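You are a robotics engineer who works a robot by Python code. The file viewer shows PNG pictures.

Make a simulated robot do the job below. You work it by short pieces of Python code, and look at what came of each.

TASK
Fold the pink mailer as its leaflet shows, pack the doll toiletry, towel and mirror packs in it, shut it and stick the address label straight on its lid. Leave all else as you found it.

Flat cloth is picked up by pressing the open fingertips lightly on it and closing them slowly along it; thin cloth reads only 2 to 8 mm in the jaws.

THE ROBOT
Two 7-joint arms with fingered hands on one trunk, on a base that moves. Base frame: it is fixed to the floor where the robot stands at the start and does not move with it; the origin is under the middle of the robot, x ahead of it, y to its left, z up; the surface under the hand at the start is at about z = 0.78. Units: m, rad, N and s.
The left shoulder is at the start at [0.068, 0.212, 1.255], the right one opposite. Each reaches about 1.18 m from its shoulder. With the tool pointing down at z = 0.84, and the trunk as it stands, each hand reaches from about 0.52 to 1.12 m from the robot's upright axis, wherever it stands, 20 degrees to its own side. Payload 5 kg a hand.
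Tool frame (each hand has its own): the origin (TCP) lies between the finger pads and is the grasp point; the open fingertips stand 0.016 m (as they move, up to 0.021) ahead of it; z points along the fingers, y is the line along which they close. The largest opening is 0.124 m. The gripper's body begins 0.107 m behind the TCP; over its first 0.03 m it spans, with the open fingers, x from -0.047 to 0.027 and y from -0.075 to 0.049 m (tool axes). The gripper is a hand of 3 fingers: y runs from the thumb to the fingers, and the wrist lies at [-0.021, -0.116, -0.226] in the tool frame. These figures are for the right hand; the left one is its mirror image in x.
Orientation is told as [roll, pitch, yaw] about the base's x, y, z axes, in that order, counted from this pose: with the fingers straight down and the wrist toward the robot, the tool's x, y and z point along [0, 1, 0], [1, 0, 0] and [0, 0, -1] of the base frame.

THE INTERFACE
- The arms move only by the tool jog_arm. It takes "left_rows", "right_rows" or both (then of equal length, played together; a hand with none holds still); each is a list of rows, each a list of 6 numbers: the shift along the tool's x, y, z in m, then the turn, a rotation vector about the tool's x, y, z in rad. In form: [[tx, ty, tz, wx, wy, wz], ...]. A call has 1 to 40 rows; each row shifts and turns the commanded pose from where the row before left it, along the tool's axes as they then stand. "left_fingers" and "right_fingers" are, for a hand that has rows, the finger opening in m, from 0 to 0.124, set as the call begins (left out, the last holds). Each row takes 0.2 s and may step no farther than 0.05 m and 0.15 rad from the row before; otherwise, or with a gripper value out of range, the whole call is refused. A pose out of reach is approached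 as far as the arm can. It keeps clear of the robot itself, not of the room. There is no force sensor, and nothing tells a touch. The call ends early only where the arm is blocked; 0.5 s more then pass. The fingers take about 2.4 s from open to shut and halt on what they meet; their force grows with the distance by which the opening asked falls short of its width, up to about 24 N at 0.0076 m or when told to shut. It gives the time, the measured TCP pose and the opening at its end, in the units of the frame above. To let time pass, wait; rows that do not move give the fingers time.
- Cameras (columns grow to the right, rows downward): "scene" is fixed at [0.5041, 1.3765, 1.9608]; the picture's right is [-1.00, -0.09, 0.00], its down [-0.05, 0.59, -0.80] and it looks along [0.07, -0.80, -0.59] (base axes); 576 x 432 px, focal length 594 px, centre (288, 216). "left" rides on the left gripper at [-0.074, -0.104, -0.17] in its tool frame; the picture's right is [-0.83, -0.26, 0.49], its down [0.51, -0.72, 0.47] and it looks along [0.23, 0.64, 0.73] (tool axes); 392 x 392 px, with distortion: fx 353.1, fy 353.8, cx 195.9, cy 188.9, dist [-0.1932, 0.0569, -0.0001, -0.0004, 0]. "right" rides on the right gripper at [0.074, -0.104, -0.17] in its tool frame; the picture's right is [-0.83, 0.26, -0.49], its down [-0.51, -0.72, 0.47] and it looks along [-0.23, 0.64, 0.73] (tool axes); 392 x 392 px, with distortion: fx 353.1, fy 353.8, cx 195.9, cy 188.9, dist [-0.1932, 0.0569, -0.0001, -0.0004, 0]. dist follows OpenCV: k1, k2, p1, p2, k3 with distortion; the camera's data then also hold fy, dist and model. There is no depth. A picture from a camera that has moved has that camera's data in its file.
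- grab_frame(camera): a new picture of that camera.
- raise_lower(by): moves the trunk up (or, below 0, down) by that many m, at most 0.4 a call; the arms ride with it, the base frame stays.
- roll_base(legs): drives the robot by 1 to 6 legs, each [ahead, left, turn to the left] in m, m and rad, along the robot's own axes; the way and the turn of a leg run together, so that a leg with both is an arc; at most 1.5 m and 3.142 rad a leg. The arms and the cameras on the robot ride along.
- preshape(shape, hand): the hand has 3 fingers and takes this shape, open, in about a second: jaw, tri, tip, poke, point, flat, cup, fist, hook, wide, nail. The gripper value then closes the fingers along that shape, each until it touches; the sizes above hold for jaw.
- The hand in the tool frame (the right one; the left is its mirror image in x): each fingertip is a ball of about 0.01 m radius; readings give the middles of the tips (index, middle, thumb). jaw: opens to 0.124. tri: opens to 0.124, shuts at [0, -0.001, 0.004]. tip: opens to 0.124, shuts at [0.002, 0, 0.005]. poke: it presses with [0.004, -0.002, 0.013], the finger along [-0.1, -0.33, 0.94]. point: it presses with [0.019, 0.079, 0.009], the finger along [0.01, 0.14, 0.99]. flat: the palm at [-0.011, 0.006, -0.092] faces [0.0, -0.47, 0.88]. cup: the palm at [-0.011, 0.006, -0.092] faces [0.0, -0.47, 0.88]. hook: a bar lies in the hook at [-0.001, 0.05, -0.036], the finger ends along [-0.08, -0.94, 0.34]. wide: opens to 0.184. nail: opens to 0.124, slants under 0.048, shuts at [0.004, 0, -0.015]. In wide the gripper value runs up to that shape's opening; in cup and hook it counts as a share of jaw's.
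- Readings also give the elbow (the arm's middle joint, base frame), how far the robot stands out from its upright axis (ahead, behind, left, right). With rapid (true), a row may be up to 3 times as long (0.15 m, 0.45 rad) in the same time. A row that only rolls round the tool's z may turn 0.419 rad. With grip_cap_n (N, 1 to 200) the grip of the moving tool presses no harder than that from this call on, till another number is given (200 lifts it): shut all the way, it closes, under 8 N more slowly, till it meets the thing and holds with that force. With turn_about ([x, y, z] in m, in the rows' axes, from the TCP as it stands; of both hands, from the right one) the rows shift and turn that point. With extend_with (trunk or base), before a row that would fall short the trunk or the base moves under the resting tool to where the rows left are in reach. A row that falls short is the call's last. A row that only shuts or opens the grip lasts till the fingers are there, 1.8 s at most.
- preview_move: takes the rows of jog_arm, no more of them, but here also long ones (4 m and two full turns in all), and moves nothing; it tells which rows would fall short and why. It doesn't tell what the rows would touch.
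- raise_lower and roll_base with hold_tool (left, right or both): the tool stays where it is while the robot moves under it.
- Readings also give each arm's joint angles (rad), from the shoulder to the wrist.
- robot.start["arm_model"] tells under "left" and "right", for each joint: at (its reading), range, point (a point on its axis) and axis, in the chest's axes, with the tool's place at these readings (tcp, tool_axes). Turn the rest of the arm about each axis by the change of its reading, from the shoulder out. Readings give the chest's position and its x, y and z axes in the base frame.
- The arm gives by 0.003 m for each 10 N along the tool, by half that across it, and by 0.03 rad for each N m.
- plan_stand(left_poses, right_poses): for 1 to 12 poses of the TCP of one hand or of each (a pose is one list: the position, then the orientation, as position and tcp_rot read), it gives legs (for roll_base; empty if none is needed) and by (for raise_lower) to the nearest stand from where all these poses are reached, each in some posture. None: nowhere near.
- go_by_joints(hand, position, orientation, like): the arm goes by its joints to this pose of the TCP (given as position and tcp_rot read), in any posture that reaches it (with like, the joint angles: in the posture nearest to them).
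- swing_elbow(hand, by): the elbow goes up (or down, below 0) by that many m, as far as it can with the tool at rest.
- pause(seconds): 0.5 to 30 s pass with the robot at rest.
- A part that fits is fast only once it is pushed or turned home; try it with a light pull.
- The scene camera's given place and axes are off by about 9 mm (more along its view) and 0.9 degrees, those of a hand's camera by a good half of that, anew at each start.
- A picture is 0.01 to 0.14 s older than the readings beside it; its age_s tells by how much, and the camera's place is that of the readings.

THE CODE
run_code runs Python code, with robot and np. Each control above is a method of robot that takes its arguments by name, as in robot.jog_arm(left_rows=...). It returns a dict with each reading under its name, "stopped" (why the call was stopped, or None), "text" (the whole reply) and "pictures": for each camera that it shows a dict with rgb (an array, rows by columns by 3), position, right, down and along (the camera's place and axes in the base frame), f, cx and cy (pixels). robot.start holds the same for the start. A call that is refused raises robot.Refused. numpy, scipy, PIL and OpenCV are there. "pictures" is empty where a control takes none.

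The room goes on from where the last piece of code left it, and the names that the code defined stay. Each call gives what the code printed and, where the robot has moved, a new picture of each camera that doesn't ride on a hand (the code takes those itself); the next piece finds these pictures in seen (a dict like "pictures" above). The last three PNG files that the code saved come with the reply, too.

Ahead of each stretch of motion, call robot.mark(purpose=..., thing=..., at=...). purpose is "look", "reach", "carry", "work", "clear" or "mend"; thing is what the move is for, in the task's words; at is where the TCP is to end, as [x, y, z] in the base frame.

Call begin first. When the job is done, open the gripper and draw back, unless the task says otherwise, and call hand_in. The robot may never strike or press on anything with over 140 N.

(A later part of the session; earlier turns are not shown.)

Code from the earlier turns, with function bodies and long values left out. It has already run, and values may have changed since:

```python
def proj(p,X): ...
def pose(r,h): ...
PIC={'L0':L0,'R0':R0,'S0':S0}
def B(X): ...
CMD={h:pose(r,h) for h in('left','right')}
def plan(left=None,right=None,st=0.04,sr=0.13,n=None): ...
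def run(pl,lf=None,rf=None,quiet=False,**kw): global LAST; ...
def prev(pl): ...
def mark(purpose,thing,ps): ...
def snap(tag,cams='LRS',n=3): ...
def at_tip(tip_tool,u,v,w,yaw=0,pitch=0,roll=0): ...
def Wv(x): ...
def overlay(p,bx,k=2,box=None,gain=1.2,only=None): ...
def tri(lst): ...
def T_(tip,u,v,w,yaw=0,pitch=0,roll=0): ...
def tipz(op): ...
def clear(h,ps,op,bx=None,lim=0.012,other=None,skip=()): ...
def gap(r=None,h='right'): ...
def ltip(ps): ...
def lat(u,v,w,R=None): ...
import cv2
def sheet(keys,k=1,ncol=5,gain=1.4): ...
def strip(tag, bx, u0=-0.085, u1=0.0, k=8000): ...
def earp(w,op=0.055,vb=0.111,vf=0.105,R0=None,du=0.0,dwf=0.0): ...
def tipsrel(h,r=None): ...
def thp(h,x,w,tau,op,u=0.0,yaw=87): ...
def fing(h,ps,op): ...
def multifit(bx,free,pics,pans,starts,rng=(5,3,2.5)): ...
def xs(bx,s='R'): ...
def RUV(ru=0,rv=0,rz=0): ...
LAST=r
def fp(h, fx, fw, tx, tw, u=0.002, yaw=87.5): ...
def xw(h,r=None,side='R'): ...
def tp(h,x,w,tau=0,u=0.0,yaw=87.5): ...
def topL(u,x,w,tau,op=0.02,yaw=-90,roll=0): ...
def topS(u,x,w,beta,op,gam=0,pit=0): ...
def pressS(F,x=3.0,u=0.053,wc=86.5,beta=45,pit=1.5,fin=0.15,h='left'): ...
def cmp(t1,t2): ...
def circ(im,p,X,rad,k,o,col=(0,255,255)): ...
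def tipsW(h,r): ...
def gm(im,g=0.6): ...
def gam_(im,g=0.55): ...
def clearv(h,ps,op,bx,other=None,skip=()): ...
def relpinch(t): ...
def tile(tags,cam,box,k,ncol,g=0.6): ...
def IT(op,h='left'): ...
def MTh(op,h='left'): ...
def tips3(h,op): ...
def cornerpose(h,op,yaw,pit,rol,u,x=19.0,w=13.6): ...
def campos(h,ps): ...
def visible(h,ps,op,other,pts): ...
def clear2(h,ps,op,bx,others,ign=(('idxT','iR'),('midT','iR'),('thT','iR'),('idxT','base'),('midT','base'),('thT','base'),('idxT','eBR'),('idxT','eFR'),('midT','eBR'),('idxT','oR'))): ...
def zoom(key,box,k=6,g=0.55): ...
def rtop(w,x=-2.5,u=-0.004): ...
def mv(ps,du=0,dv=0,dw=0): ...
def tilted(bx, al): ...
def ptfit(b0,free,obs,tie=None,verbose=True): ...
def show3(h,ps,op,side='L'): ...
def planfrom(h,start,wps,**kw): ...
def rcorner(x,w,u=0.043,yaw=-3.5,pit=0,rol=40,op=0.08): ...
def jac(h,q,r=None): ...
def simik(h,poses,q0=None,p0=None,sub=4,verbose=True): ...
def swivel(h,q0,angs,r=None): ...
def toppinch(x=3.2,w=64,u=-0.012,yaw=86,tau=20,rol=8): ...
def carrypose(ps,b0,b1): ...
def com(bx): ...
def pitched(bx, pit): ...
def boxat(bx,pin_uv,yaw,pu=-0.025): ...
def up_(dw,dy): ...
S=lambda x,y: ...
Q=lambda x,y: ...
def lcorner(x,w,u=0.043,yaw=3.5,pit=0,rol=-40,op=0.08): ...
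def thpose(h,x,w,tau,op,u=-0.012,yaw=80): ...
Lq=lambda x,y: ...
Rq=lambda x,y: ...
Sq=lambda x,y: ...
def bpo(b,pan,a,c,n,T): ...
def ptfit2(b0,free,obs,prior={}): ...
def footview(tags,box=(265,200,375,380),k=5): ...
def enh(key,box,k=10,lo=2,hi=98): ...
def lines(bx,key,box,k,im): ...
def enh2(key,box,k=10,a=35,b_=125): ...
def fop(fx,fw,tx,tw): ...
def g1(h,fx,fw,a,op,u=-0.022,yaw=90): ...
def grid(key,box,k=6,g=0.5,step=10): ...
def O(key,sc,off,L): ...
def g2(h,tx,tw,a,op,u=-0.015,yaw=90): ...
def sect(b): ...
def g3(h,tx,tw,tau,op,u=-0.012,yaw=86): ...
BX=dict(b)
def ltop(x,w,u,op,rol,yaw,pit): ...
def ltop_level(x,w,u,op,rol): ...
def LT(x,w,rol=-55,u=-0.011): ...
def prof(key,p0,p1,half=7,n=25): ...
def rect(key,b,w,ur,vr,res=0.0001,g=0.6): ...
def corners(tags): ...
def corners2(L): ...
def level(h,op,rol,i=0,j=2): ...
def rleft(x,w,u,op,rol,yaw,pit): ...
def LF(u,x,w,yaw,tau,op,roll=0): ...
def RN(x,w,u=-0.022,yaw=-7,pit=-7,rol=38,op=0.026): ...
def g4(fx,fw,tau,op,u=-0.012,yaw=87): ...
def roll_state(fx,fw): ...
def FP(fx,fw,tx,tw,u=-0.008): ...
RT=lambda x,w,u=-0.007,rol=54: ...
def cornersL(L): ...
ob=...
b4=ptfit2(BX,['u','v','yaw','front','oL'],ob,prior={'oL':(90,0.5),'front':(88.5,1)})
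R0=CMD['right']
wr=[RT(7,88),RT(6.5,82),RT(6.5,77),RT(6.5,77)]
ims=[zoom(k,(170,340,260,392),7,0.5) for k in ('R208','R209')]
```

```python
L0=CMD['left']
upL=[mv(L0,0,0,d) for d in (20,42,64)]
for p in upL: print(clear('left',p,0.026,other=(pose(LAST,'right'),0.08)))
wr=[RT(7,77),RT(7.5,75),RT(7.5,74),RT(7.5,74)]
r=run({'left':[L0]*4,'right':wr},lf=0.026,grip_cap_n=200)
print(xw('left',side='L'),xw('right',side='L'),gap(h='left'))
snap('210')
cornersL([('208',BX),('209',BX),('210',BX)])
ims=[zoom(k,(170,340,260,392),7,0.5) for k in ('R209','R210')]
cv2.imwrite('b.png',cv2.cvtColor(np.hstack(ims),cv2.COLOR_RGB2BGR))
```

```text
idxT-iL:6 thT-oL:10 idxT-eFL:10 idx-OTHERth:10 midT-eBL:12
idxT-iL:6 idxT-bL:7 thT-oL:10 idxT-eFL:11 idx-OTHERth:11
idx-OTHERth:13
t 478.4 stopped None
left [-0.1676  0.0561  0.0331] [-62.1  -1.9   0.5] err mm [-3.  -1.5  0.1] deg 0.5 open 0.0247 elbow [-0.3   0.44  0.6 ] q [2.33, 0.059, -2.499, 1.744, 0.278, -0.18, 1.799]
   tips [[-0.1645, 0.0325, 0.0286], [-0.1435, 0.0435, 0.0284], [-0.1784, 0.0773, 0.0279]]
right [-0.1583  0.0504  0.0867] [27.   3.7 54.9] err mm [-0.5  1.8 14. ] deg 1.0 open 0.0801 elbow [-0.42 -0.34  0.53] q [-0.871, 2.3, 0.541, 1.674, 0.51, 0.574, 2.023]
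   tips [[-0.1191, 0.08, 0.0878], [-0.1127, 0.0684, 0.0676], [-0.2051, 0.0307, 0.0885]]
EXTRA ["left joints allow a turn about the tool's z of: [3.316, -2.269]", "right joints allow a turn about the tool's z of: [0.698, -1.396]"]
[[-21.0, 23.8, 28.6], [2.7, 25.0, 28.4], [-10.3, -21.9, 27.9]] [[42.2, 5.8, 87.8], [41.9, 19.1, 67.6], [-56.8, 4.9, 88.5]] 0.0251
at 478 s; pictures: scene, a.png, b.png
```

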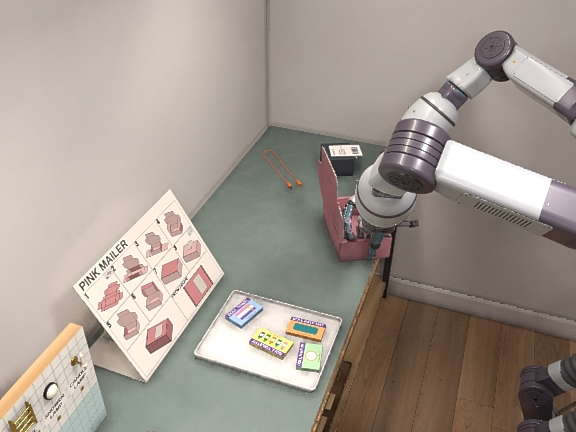

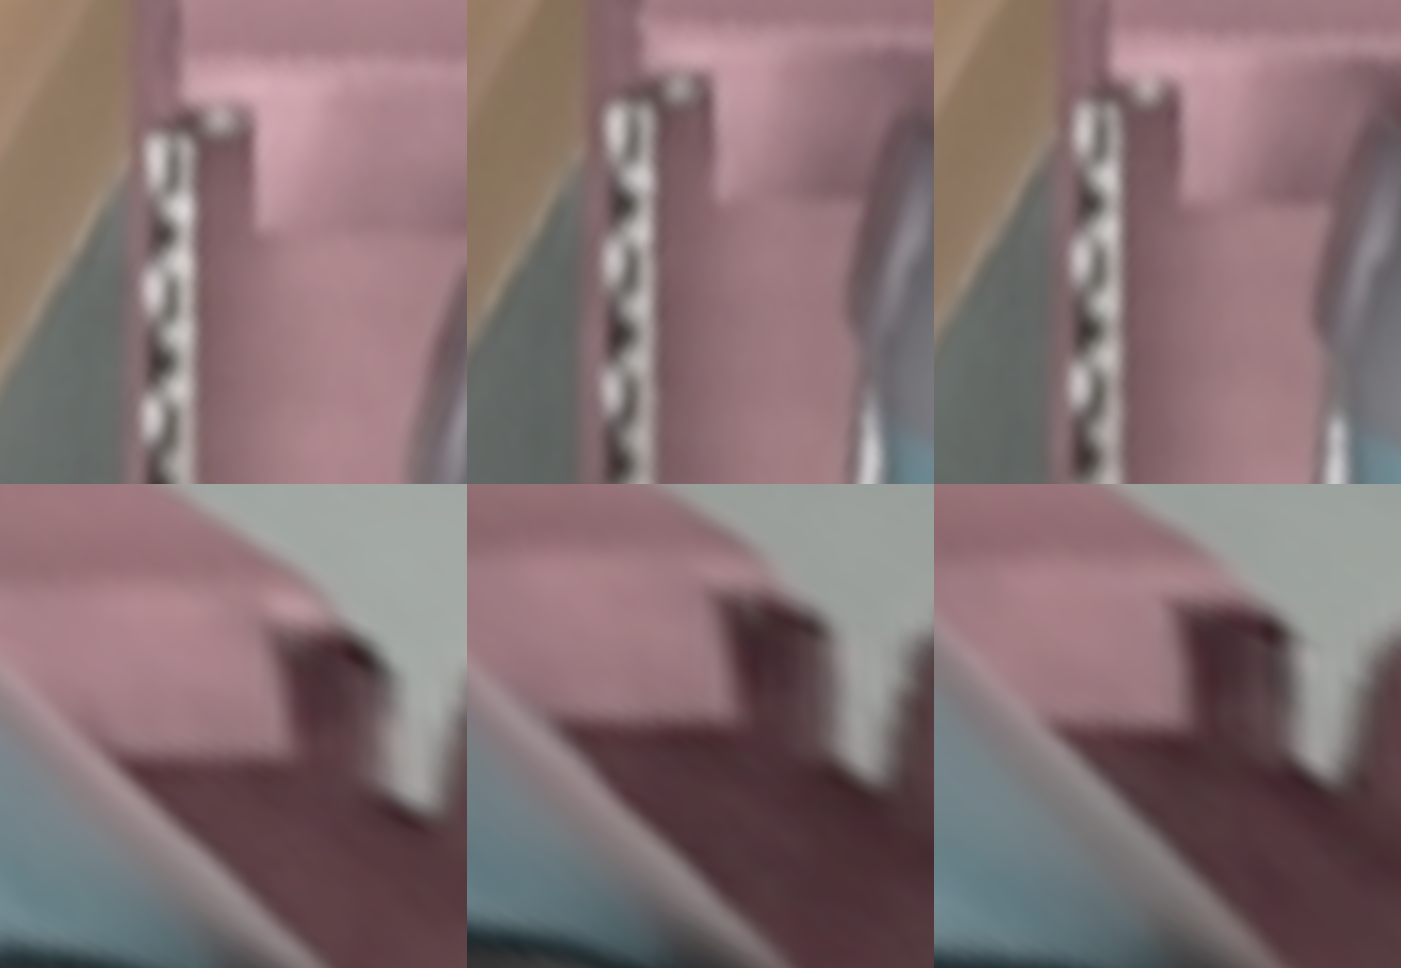

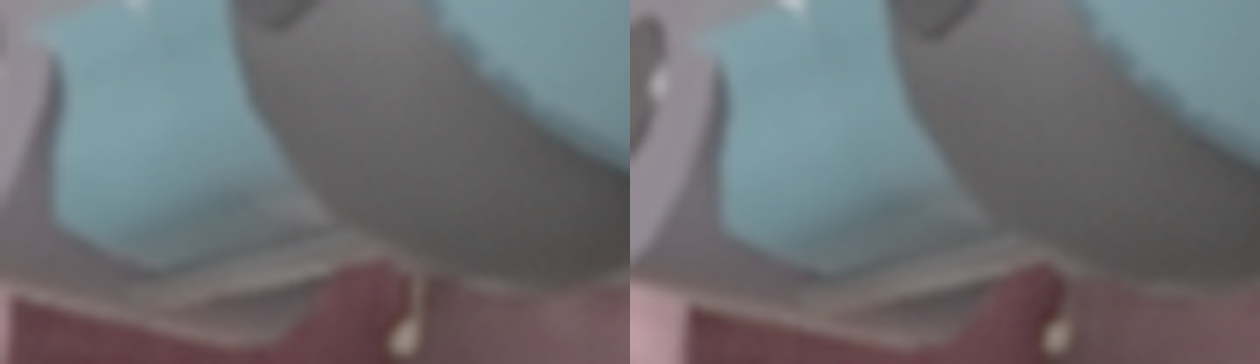

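```python
snap('210b','S',6)
cv2.imwrite('a.png',cv2.cvtColor(zoom('S210b',(190,282,350,396),8,0.9),cv2.COLOR_RGB2BGR))
def top(key,w,ur,vr,res=0.0004,g=0.9):
    vs=np.arange(vr[1],vr[0],-res); us=np.arange(ur[1],ur[0],-res)
    VV,UU=np.meshgrid(vs,us); P=np.c_[UU.ravel(),VV.ravel(),np.full(UU.size,w)]
    px=proj(PIC[key],Wv(P)).astype(np.float32).reshape(UU.shape+(2,))
    return cv2.remap(gm(PIC[key]['rgb'],g),px[...,0],px[...,1],cv2.INTER_CUBIC)
cv2.imwrite('b.png',cv2.cvtColor(top('S210b',0.021,(-0.2,0.18),(0.3,0.62)),cv2.COLOR_RGB2BGR))
```

```text
at 478 s; pictures: a.png, b.png
```

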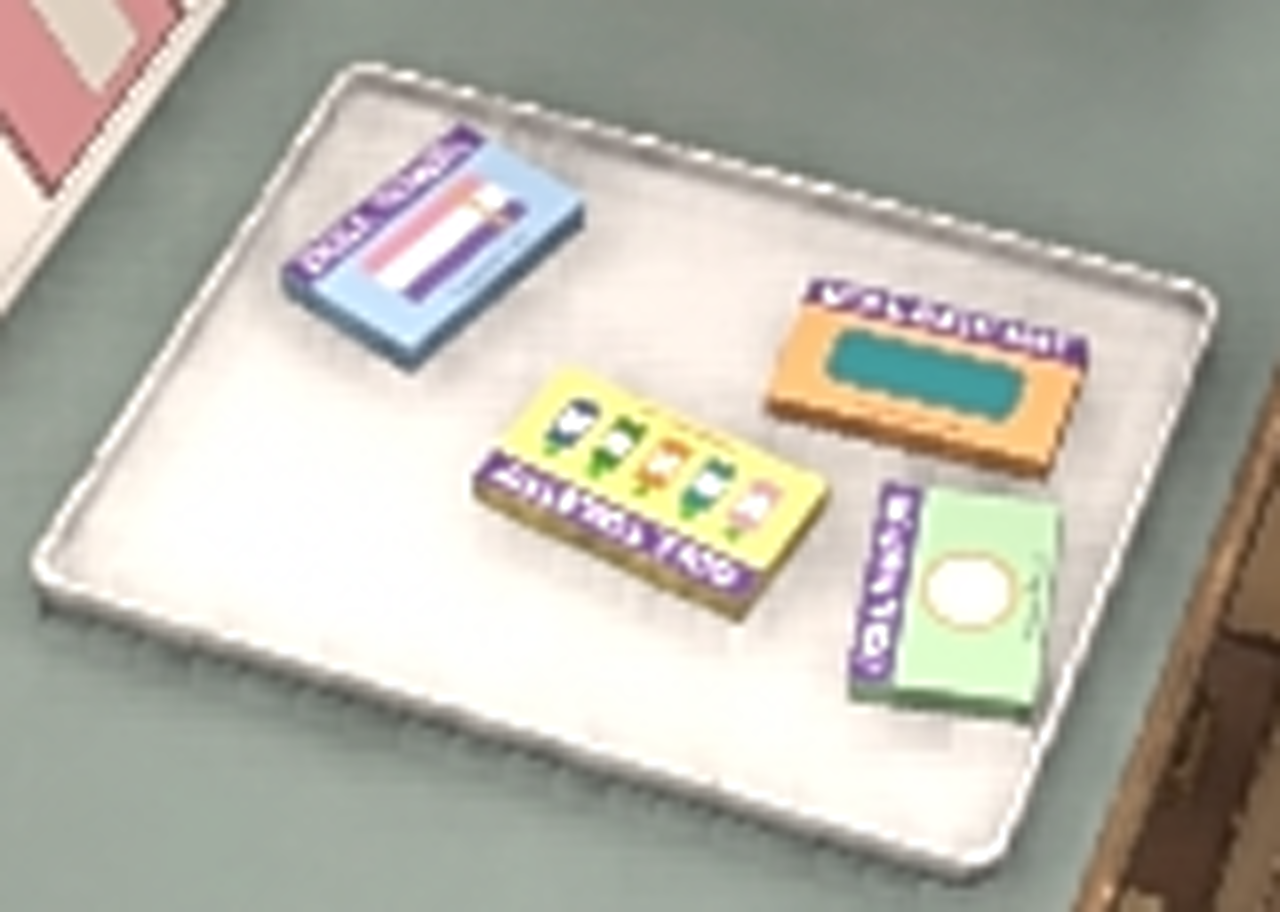

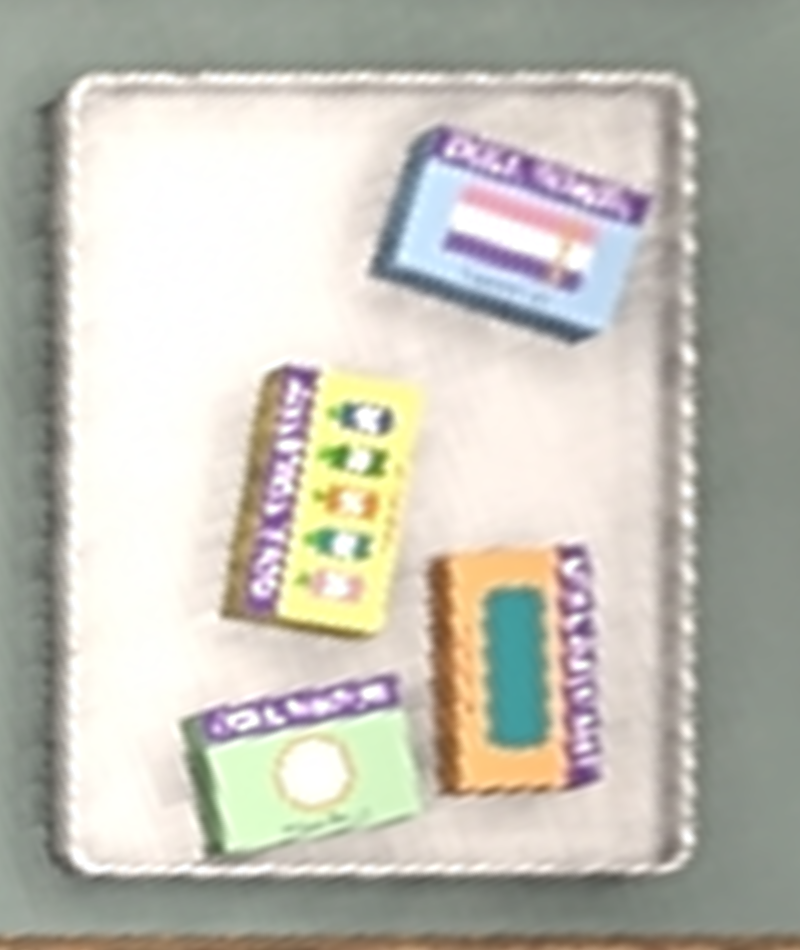

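```python
TC=np.array([0,0,0.004])
def A_(u,v,w,yaw,pit=0,rol=0): return at_tip(TC,u,v,w,yaw,pit,rol)
PK={'yellow':dict(u=-0.019,v=0.486,yaw=-98.9,L=0.101),'blue':dict(u=0.088,v=0.411,yaw=-19.6,L=0.090),'green':dict(u=-0.125,v=0.4946,yaw=10.5,L=0.080)}
wl=upL+[A_(-0.215,0.15,0.105,-65,-8),A_(-0.17,0.30,0.11,-80,-8,5),A_(-0.06,0.46,0.10,-95,-3,10),A_(-0.023,0.486,0.075,-98.9,0,12),A_(-0.023,0.486,0.015,-98.9,0,12)]
simik('left',wl)
for p in wl: print(clear('left',p,0.08,other=(pose(LAST,'right'),0.08)))
print('roll -12'); simik('left',[A_(-0.023,0.486,0.075,-98.9,0,-12)],q0=simik('left',wl[:6],verbose=False)[-1],p0=wl[5])
print(show3('left',wl[-1],0.06), B(wl[-1][0]+tips3('left',0.06)@wl[-1][1].T).round(3))
```

```text
0 [-62.  -2.   0.] [ 2.37  0.06 -2.5   1.76  0.29 -0.15  1.81] dq 0.04 elbow [-0.31  0.44  0.62] wrist [-0.21  0.18  0.27]
1 [-62.  -2.   0.] [ 2.42  0.06 -2.5   1.78  0.31 -0.14  1.81] dq 0.05 elbow [-0.31  0.44  0.64] wrist [-0.21  0.18  0.3 ]
2 [-62.  -2.   0.] [ 2.46  0.06 -2.51  1.8   0.33 -0.12  1.82] dq 0.05 elbow [-0.32  0.44  0.66] wrist [-0.21  0.18  0.32]
3 [-65.  -8.   0.] [ 2.42  0.39 -2.46  2.04  0.11 -0.2   1.74] dq 0.33 elbow [-0.34  0.59  0.63] wrist [-0.26  0.29  0.32]
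4 [-80.  -8.   5.] [ 2.46  0.65 -2.54  1.92 -0.09  0.21  1.5 ] dq 0.41 elbow [-0.4   0.7   0.62] wrist [-0.2   0.44  0.32]
5 [-95.  -3.  10.] [ 2.38  0.69 -2.54  1.48 -0.16  0.72  1.19] dq 0.51 elbow [-0.41  0.72  0.58] wrist [-0.07  0.59  0.32]
6 [-99.  -0.  12.] [ 2.3   0.64 -2.54  1.32 -0.15  0.79  1.08] dq 0.16 elbow [-0.38  0.7   0.56] wrist [-0.04  0.6   0.3 ]
7 [-99.  -0.  12.] [ 2.2   0.61 -2.54  1.26 -0.09  0.76  1.  ] dq 0.1 elbow [-0.37  0.69  0.52] wrist [-0.04  0.6   0.24]
idx-OTHERth:9
idx-OTHERth:6
idx-OTHERth:5




idxT-tray:-10 idxT-table:2
roll -12
0 [-99.   0. -12.] [ 2.15  0.43 -2.54  0.87 -0.13  1.31  1.34] dq 0.6 elbow [-0.33  0.61  0.51] wrist [0.06 0.59 0.3 ]
[[299.0, -271.0, 13.0], [317.0, -255.0, 18.0], [356.0, -327.0, 15.0]] [[-0.038  0.448  0.013]
 [-0.014  0.444  0.018]
 [-0.017  0.526  0.015]]
at 478 s; pictures: none, as the robot has not moved
```

```python
wl=upL+[A_(-0.215,0.15,0.105,-65,-8),A_(-0.17,0.30,0.11,-80,-8,5),A_(-0.06,0.46,0.10,-95,-3,10),A_(-0.023,0.486,0.075,-98.9,0,10),A_(-0.023,0.486,0.015,-98.9,0,10)]
back=[A_(-0.023,0.486,0.08,-98.9,0,10),A_(-0.08,0.3,0.13,-45,-5,5),A_(-0.10,0.1,0.13,-5,-3),A_(-0.075,-0.05,0.11,0,0),A_(-0.075,-0.05,0.016,0,0)]
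prev({'left':wl+back})
simik('left',wl+back)
FW=lambda v,w,pit=-12,rol=0,du=0: T_(TC,-0.0775+du,v,w,0,pit,rol)
R0=CMD['right']
wr=[mv(R0,0,0,22),mv(R0,0,-10,36),T_(TC,-0.05,0.04,0.115,0,-8,25),FW(0.02,0.10,-12,8),FW(0.02,0.058,-12,0)]
bt=dict(BX,u=-0.075,v=-0.01,yaw=0); sv=dict(BX); BX.update(bt); wr2=[FW(0.02,0.058,-12,0),FW(0.02,0.11,-12,0)]; BX.update(sv)
simik('right',wr+wr2)
r=prev({'right':wr+wr2})
```

```text
left hand would fall short: row 13 (row 13: the arm would meet the other arm; short by 0.037 m and 0.0 rad; the last pose is in reach with the trunk moved by -0.05 m; with extend_with the robot looks for a place from which the rows are in reach)
left fingertips at the last pose, as now bent (base frame): [[0.461, -0.184, 0.795], [0.466, -0.161, 0.795], [0.418, -0.164, 0.795]]
0 [-62.  -2.   0.] [ 2.37  0.06 -2.5   1.76  0.29 -0.15  1.81] dq 0.04 elbow [-0.31  0.44  0.62] wrist [-0.21  0.18  0.27]
1 [-62.  -2.   0.] [ 2.42  0.06 -2.5   1.78  0.31 -0.14  1.81] dq 0.05 elbow [-0.31  0.44  0.64] wrist [-0.21  0.18  0.3 ]
2 [-62.  -2.   0.] [ 2.46  0.06 -2.51  1.8   0.33 -0.12  1.82] dq 0.05 elbow [-0.32  0.44  0.66] wrist [-0.21  0.18  0.32]
3 [-65.  -8.   0.] [ 2.42  0.39 -2.46  2.04  0.11 -0.2   1.74] dq 0.33 elbow [-0.34  0.59  0.63] wrist [-0.26  0.29  0.32]
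4 [-80.  -8.   5.] [ 2.46  0.65 -2.54  1.92 -0.09  0.21  1.5 ] dq 0.41 elbow [-0.4   0.7   0.62] wrist [-0.2   0.44  0.32]
5 [-95.  -3.  10.] [ 2.38  0.69 -2.54  1.48 -0.16  0.72  1.19] dq 0.51 elbow [-0.41  0.72  0.58] wrist [-0.07  0.59  0.32]
6 [-99.   0.  10.] [ 2.3   0.62 -2.54  1.29 -0.15  0.83  1.11] dq 0.19 elbow [-0.38  0.69  0.56] wrist [-0.03  0.6   0.3 ]
7 [-99.   0.  10.] [ 2.2   0.59 -2.54  1.23 -0.1   0.8   1.03] dq 0.1 elbow [-0.36  0.68  0.52] wrist [-0.03  0.6   0.24]
8 [-99.   0.  10.] [ 2.3   0.63 -2.54  1.3  -0.15  0.83  1.12] dq 0.11 elbow [-0.38  0.69  0.56] wrist [-0.03  0.6   0.31]
9 [-45.  -5.   5.] [ 2.62  0.37 -2.76  1.87 -3.47  0.18  5.55] dq 4.44 elbow [-0.38  0.59  0.71] wrist [-0.17  0.41  0.36]
10 [-5. -3.  0.] [ 2.78 -0.48 -2.86  1.82 -2.45  0.29  6.01] dq 1.02 elbow [-0.43  0.2   0.74] wrist [-0.23  0.13  0.35]
11 [0. 0. 0.] [ 2.77 -1.05 -3.23  1.55 -1.81 -0.2   5.99] dq 0.63 elbow [-0.56  0.01  0.62] wrist [-0.21 -0.    0.33]
12 [0. 0. 0.] [ 2.42 -1.1  -3.5   1.37 -2.01 -0.17  6.26] dq 0.35 elbow [-0.53  0.01  0.54] wrist [-0.2  -0.02  0.25]
0 [27.  4. 54.] [-0.8   2.3   0.51  1.71  0.49  0.56  2.05] dq 0.07 elbow [-0.42 -0.34  0.55] wrist [-0.17 -0.17  0.23]
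1 [27.  4. 54.] [-0.77  2.3   0.48  1.7   0.48  0.58  2.08] dq 0.04 elbow [-0.43 -0.34  0.56] wrist [-0.16 -0.18  0.25]
2 [30. -8. 25.] [-0.53  2.15  0.38  1.93  0.26  0.2   1.82] dq 0.38 elbow [-0.5  -0.39  0.6 ] wrist [-0.23 -0.2   0.31]
3 [ 30. -12.   8.] [-0.48  2.05  0.34  2.09  0.14 -0.14  1.68] dq 0.34 elbow [-0.54 -0.42  0.59] wrist [-0.29 -0.18  0.31]
4 [ 30. -12.   0.] [-0.63  2.05  0.45  2.11  0.04 -0.34  1.66] dq 0.2 elbow [-0.52 -0.41  0.56] wrist [-0.31 -0.16  0.27]
5 [  0. -12.   0.] [-0.84  2.29  0.68  2.19  0.27 -1.02  1.99] dq 0.68 elbow [-0.42 -0.34  0.55] wrist [-0.32 -0.01  0.27]
6 [  0. -12.   0.] [-0.72  2.26  0.68  2.24  0.38 -1.02  1.92] dq 0.11 elbow [-0.44 -0.35  0.58] wrist [-0.32 -0.01  0.32]
every row is in reach
right fingertips at the last pose, as now bent (base frame): [[0.431, -0.096, 0.899], [0.426, -0.12, 0.899], [0.335, -0.078, 0.879]]
at 478 s; pictures: scene
```

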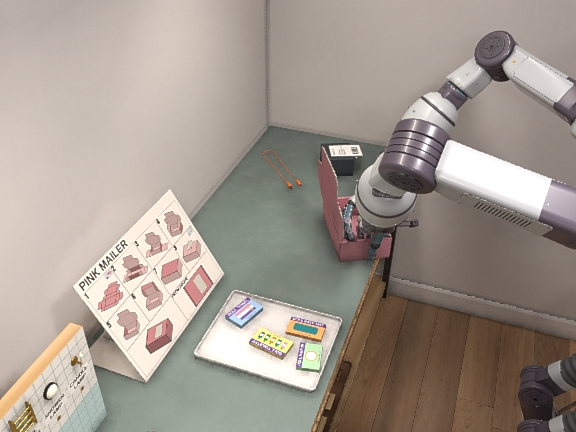

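```python
back=[A_(-0.023,0.486,0.08,-98.9,0,10),A_(-0.08,0.40,0.115,-90,-5,8),A_(-0.13,0.26,0.12,-72,-10,3),A_(-0.13,0.13,0.125,-45,-8),A_(-0.10,0.02,0.12,-15,-3),A_(-0.075,-0.05,0.10,0,0),A_(-0.075,-0.05,0.016,0,0)]
qs=simik('left',wl+back,verbose=False); print(np.round(qs[7:],2))
# left lifts out first while the right still presses; then both travel
pl1={'left':upL,'right':[CMD['right']]*3}
sL=dict(CMD); CMD['left']=upL[-1]
R0=CMD['right']
wr=[mv(R0,0,0,24),mv(R0,0,-10,38),T_(TC,-0.05,0.04,0.118,0,-8,25),FW(0.02,0.105,-12,6)]
pl2=plan(left=wl[3:7],right=wr,st=0.04,sr=0.11); CMD.update(sL)
n=len(pl2['left']); print(n)
for i in range(n): print(i,clear('left',pl2['left'][i],0.08,other=(pl2['right'][i],0.06)),'|',clear('right',pl2['right'][i],max(0.03,0.08-0.01*i)),'|',clear('right',pl2['right'][i],0.08))
r=prev({h:pl1[h]+pl2[h] for h in pl1})
```

```text
[[ 2.2   0.59 -2.54  1.23 -0.1   0.8   1.03]
 [ 2.3   0.63 -2.54  1.3  -0.15  0.83  1.12]
 [ 2.42  0.66 -2.54  1.6  -0.13  0.59  1.32]
 [ 2.44  0.55 -2.52  1.85  0.22  0.14  1.38]
 [ 2.4   0.34 -2.37  1.92  0.51 -0.41  1.62]
 [ 2.38 -0.   -2.29  1.71  0.96 -0.79  1.84]
 [ 2.29 -0.19 -2.25  1.43  1.22 -0.94  1.84]
 [ 2.16 -0.23 -2.32  1.35  1.12 -0.9   1.9 ]]
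13
0 idxT-OTHERthT:8 | midT-iL:6 midT-bL:6 midT-eBL:12 | midT-iL:6 midT-bL:6 midT-eBL:12
1  |  | 
2  |  | 
3  |  | 
4  |  | 
5  |  | 
6  |  | 
7  |  | 
8  |  | 
9  |  | 
10  |  | 
11  |  | 
12  |  | 
every row is in reach
left fingertips at the last pose, as now bent (base frame): [[0.609, 0.319, 0.854], [0.63, 0.31, 0.858], [0.634, 0.358, 0.856]]
right fingertips at the last pose, as now bent (base frame): [[0.386, -0.131, 0.894], [0.394, -0.153, 0.892], [0.293, -0.164, 0.874]]
at 478 s; pictures: scene
```

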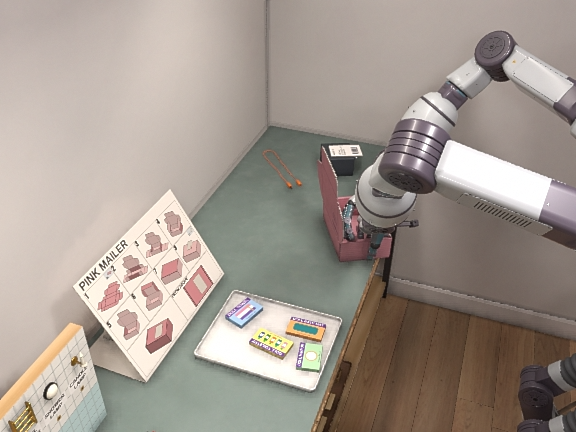

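```python
R0=CMD['right']
pl1={'left':upL+[mv(upL[-1],-3,22,6)],'right':[R0,R0,mv(R0,0,0,9),mv(R0,0,0,24)]}
mark('clear','pink mailer: let go of the left wall',pl1['left'][-1])
r=run(pl1,quiet=True)
if not r['stopped']:
    pl2=plan(left=wl[3:7],right=wr[1:],st=0.04,sr=0.11)
    if 'every row' in prev(pl2)['text']:
        mark('reach','doll toiletry pack; front wall of the mailer',pl2['left'][-1])
        r=run(pl2,lf=0.08,rf=0.035)
snap('211')
BX.update(bL=84,iL=96)
cv2.imwrite('a.png',cv2.cvtColor(np.hstack([zoom('L211',(0,0,392,392),2,0.9),overlay(PIC['R211'],BX,2,only=['oL','iL','front','base','iR','oR'])]),cv2.COLOR_RGB2BGR))
cv2.imwrite('b.png',cv2.cvtColor(top('L211',0.019,(-0.2,0.18),(0.3,0.62)),cv2.COLOR_RGB2BGR))
```

```text
every row is in reach
left fingertips at the last pose, as now bent (base frame): [[0.609, 0.319, 0.854], [0.63, 0.31, 0.858], [0.634, 0.358, 0.857]]
right fingertips at the last pose, as now bent (base frame): [[0.389, -0.131, 0.895], [0.393, -0.153, 0.892], [0.3, -0.177, 0.875]]
t 483.5 stopped None
left [-0.0278  0.4854  0.0781] [-98.6   0.1  10.3] err mm [-4.2 -0.7 -0.8] deg 0.4 open 0.0802 elbow [-0.4   0.74  0.5 ] q [2.159, 0.757, -2.208, 1.316, -0.539, 0.873, 1.347]
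   tips [[-0.0428, 0.4386, 0.0709], [-0.0189, 0.4347, 0.0764], [-0.0197, 0.535, 0.0749]]
right [-0.1787 -0.0573  0.1075] [ 30.6 -12.3   5.9] err mm [-1.3  1.8 -1.4] deg 0.3 open 0.0357 elbow [-0.54 -0.42  0.58] q [-0.496, 2.039, 0.358, 2.105, 0.117, -0.192, 1.658]
   tips [[-0.1603, -0.0356, 0.1097], [-0.1478, -0.0555, 0.1066], [-0.2021, -0.0703, 0.0978]]
EXTRA ["left joints allow a turn about the tool's z of: [5.061, -0.873]", "right joints allow a turn about the tool's z of: [2.269, -6.283]"]
at 484 s; pictures: scene, a.png, b.png
```

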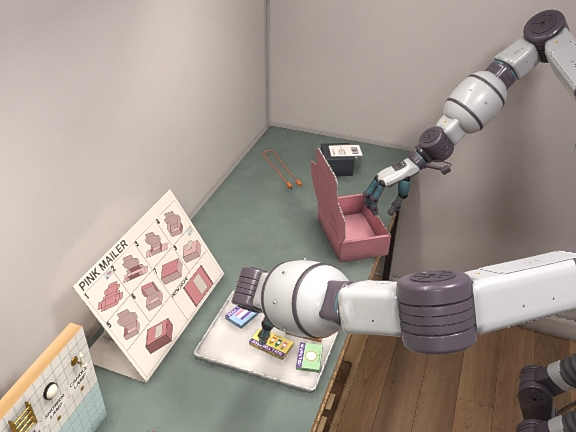

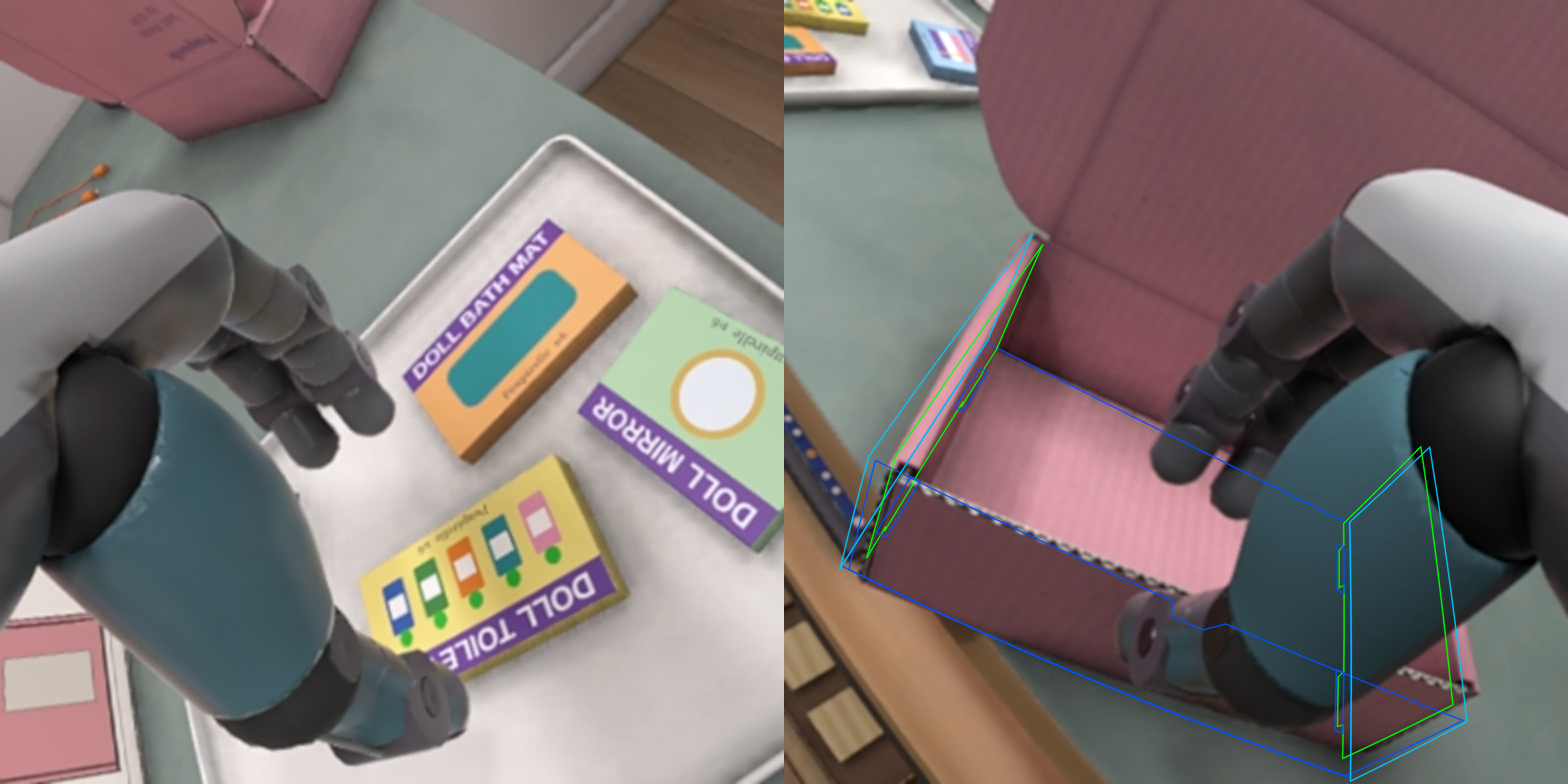

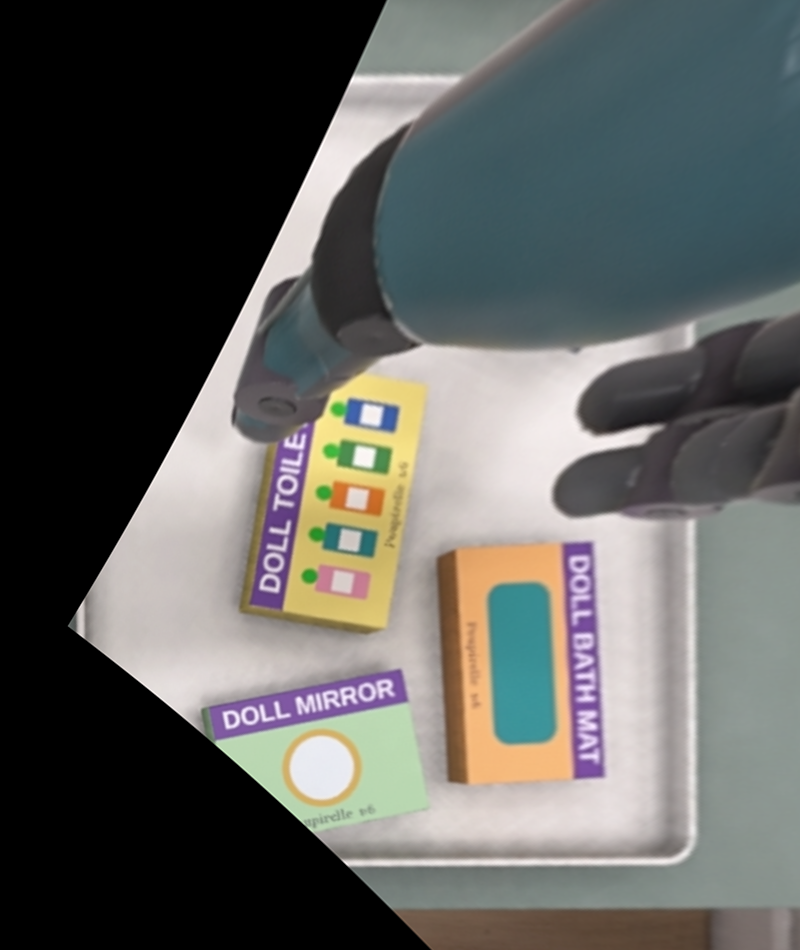

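```python
def Lp(x,y,k='L211',s=2): return (k,(x+0.5)/s-0.5,(y+0.5)/s-0.5)
def Sp(x,y): return ('S210b',(x+0.5)/8-0.5+190,(y+0.5)/8-0.5+282)
for a,b in (((554,453),(830,485)),((617,594),(742,595)),((360,580),(562,365)),((630,597),(742,622)),((404,378),(810,278)),((551,219),(1088,338)),((630,285),(1045,462)),((460,459),(766,397)),((637,294),(1045,481)),((471,464),(766,412)),((578,411),(885,482)),((672,287),(1062,497)),((754,545),(850,678))):
    X,e=tri([Lp(*a),Sp(*b)]); print(X.round(4),e)
cv2.imwrite('a.png',cv2.cvtColor(zoom('R211',(20,100,370,370),4,0.55),cv2.COLOR_RGB2BGR))
cv2.imwrite('b.png',cv2.cvtColor(zoom('S211',(305,140,405,270),8,0.8),cv2.COLOR_RGB2BGR))
```

```text
[-0.0704  0.4607  0.0106] [array([ 0.4, -0.7]), array([-0.2,  0. ])]
[-0.0634  0.5234  0.024 ] [array([ 0.9, -0.9]), array([-0.3, -0.1])]
[0.0266 0.4491 0.0176] [array([-0.3, -0.1]), array([0. , 0.1])]
[-0.0626  0.5213  0.0087] [array([ 0.9, -0.9]), array([-0.3, -0.1])]
[-0.0349  0.3797  0.0136] [array([-0. ,  0.1]), array([0., 0.])]
[-0.1315  0.3767  0.0166] [array([-0.8, -0.5]), array([0. , 0.3])]
[-0.1336  0.431   0.0145] [array([-0.4, -0.5]), array([-0.1,  0.2])]
[-0.0421  0.4434  0.024 ] [array([ 0.9, -0.2]), array([-0.2, -0.2])]
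[-0.1336  0.4288  0.0038] [array([-0.1, -0.1]), array([-0.,  0.])]
[-0.0419  0.4424  0.0155] [array([ 0.6, -0.2]), array([-0.2, -0.1])]
[-0.0875  0.4559  0.0133] [array([ 0.1, -0.7]), array([-0.2,  0.1])]
[-0.1435  0.4461  0.017 ] [array([-0.8, -1.5]), array([-0.3,  0.4])]
[-0.1041  0.5359  0.0159] [array([ 0. , -0.4]), array([-0.1,  0. ])]
at 484 s; pictures: a.png, b.png
```

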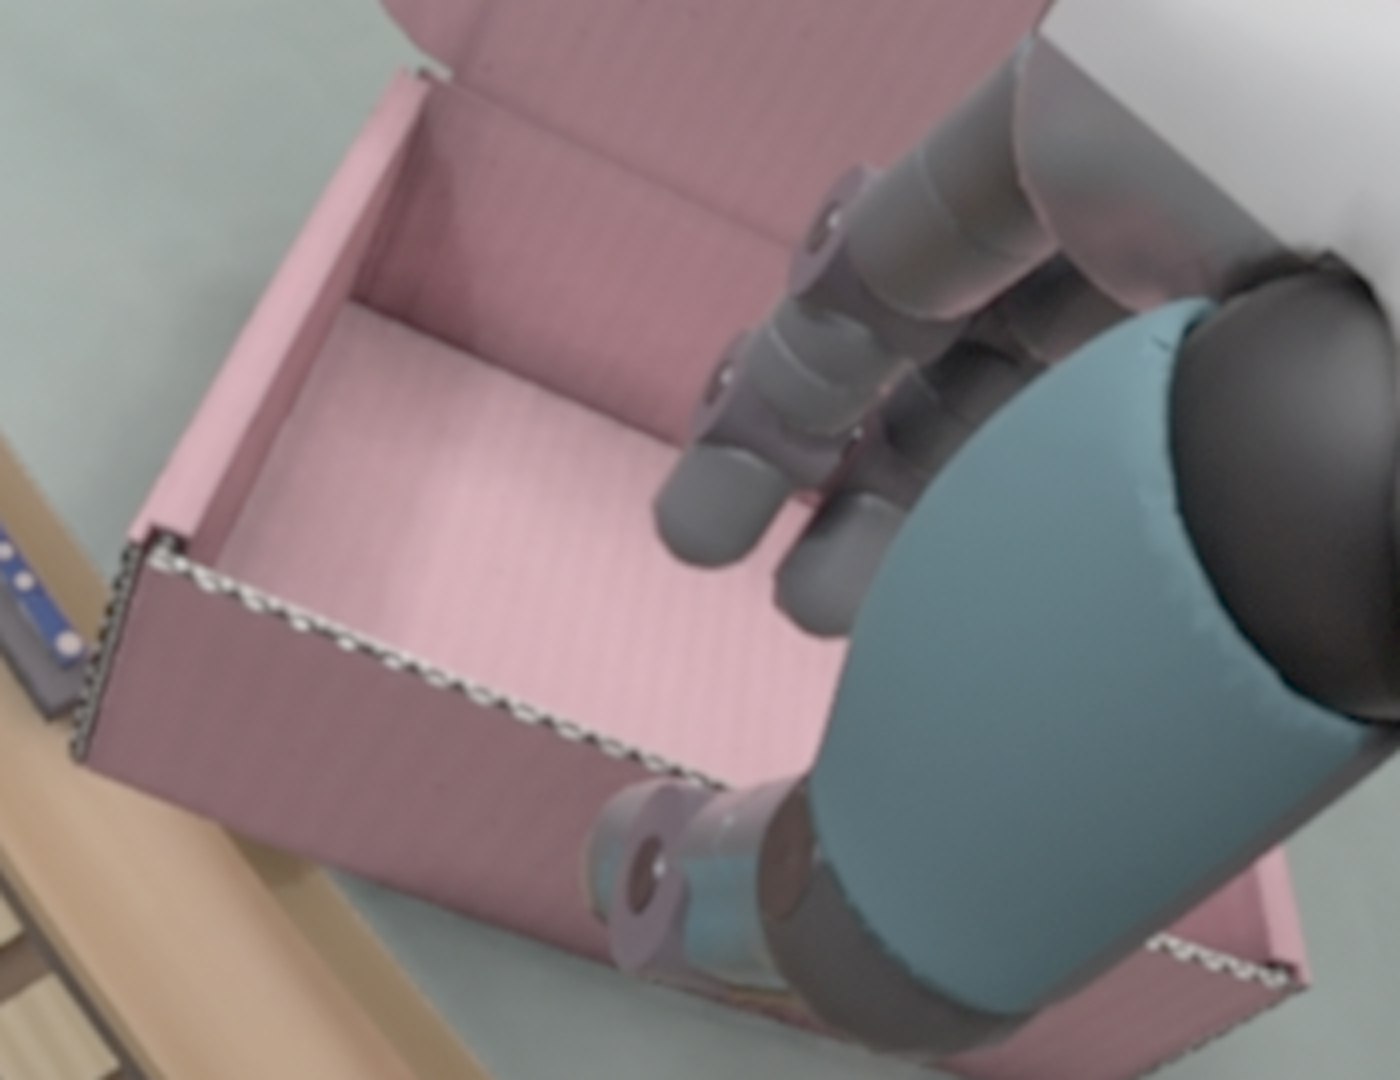

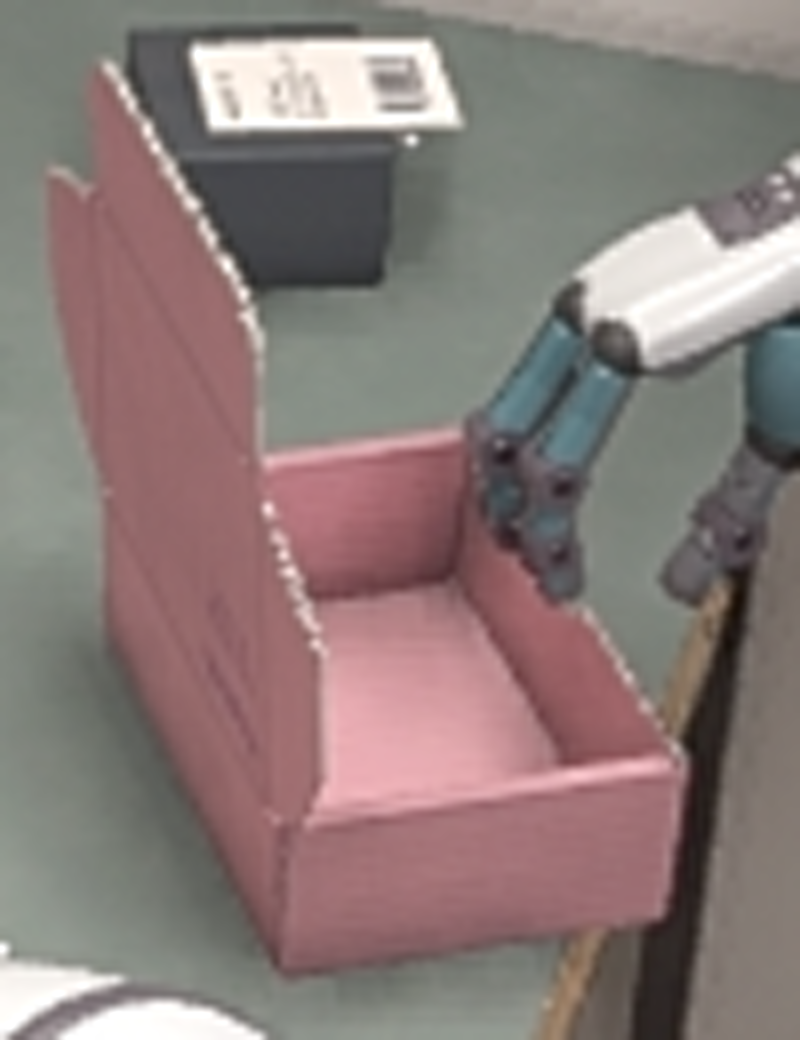

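```python
ob=O('R211',4,(0,0,20,100),[('oL',-0.0775,0.116,0,75,757),('oL',-0.0775,0.1895,0,135,537),('oL',0.0775,0.1895,0,405,70),('base',0.0747,0.1076,0.0013,352,298),('oR',-0.0775,-0.1895,0,1305,983),('front',-0.1485,0.1125,0,160,552),('front',-0.1485,-0.1125,0,1285,978),('back',0.1485,0.1125,0,422,73)])
ob+=O('S211',8,(0,0,305,140),[('oL',-0.0775,0.116,0,668,918),('oL',0.0775,0.116,0,285,975),('tuck',0.359,-0.096,0,105,62),('wR',0.2683,-0.1685,0,52,172)])
b5=ptfit2(BX,['u','v','yaw','front','back','lid'],ob)
BX.update(b5)
cv2.imwrite('a.png',cv2.cvtColor(np.hstack([overlay(PIC['R211'],BX,2,only=['oL','iL','front','base','iR','oR','lid','wL','tuck']),overlay(PIC['L211'],BX,2,only=['oL','base','lid','wL','back'])]),cv2.COLOR_RGB2BGR))
cv2.imwrite('b.png',cv2.cvtColor(np.hstack([top('L211',0.016,(-0.2,0.18),(0.3,0.62)),top('S210b',0.016,(-0.2,0.18),(0.3,0.62))]),cv2.COLOR_RGB2BGR))
print([ (o,round(tipz(o),4)) for o in (0,0.03,0.057,0.07,0.1)])
```

```text
{'u': np.float64(-0.0922), 'v': np.float64(-0.035), 'yaw': np.float64(34.3175), 'front': np.float64(88.9829), 'back': np.float64(87.8791), 'lid': np.float64(-3.1138)} [[-0.9, 1.0], [0.9, -0.0], [1.0, -1.3], [-1.4, -0.2], [1.6, -0.2], [-0.8, -1.0], [2.5, 0.2], [-0.3, -0.4], [-0.2, -0.3], [-0.2, 0.4], [-0.6, -0.3], [1.0, -0.7]]
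[(0, np.float64(0.0045)), (0.03, np.float64(0.0045)), (0.057, np.float64(0.0045)), (0.07, np.float64(0.0045)), (0.1, np.float64(0.0045))]
at 484 s; pictures: a.png, b.png
```

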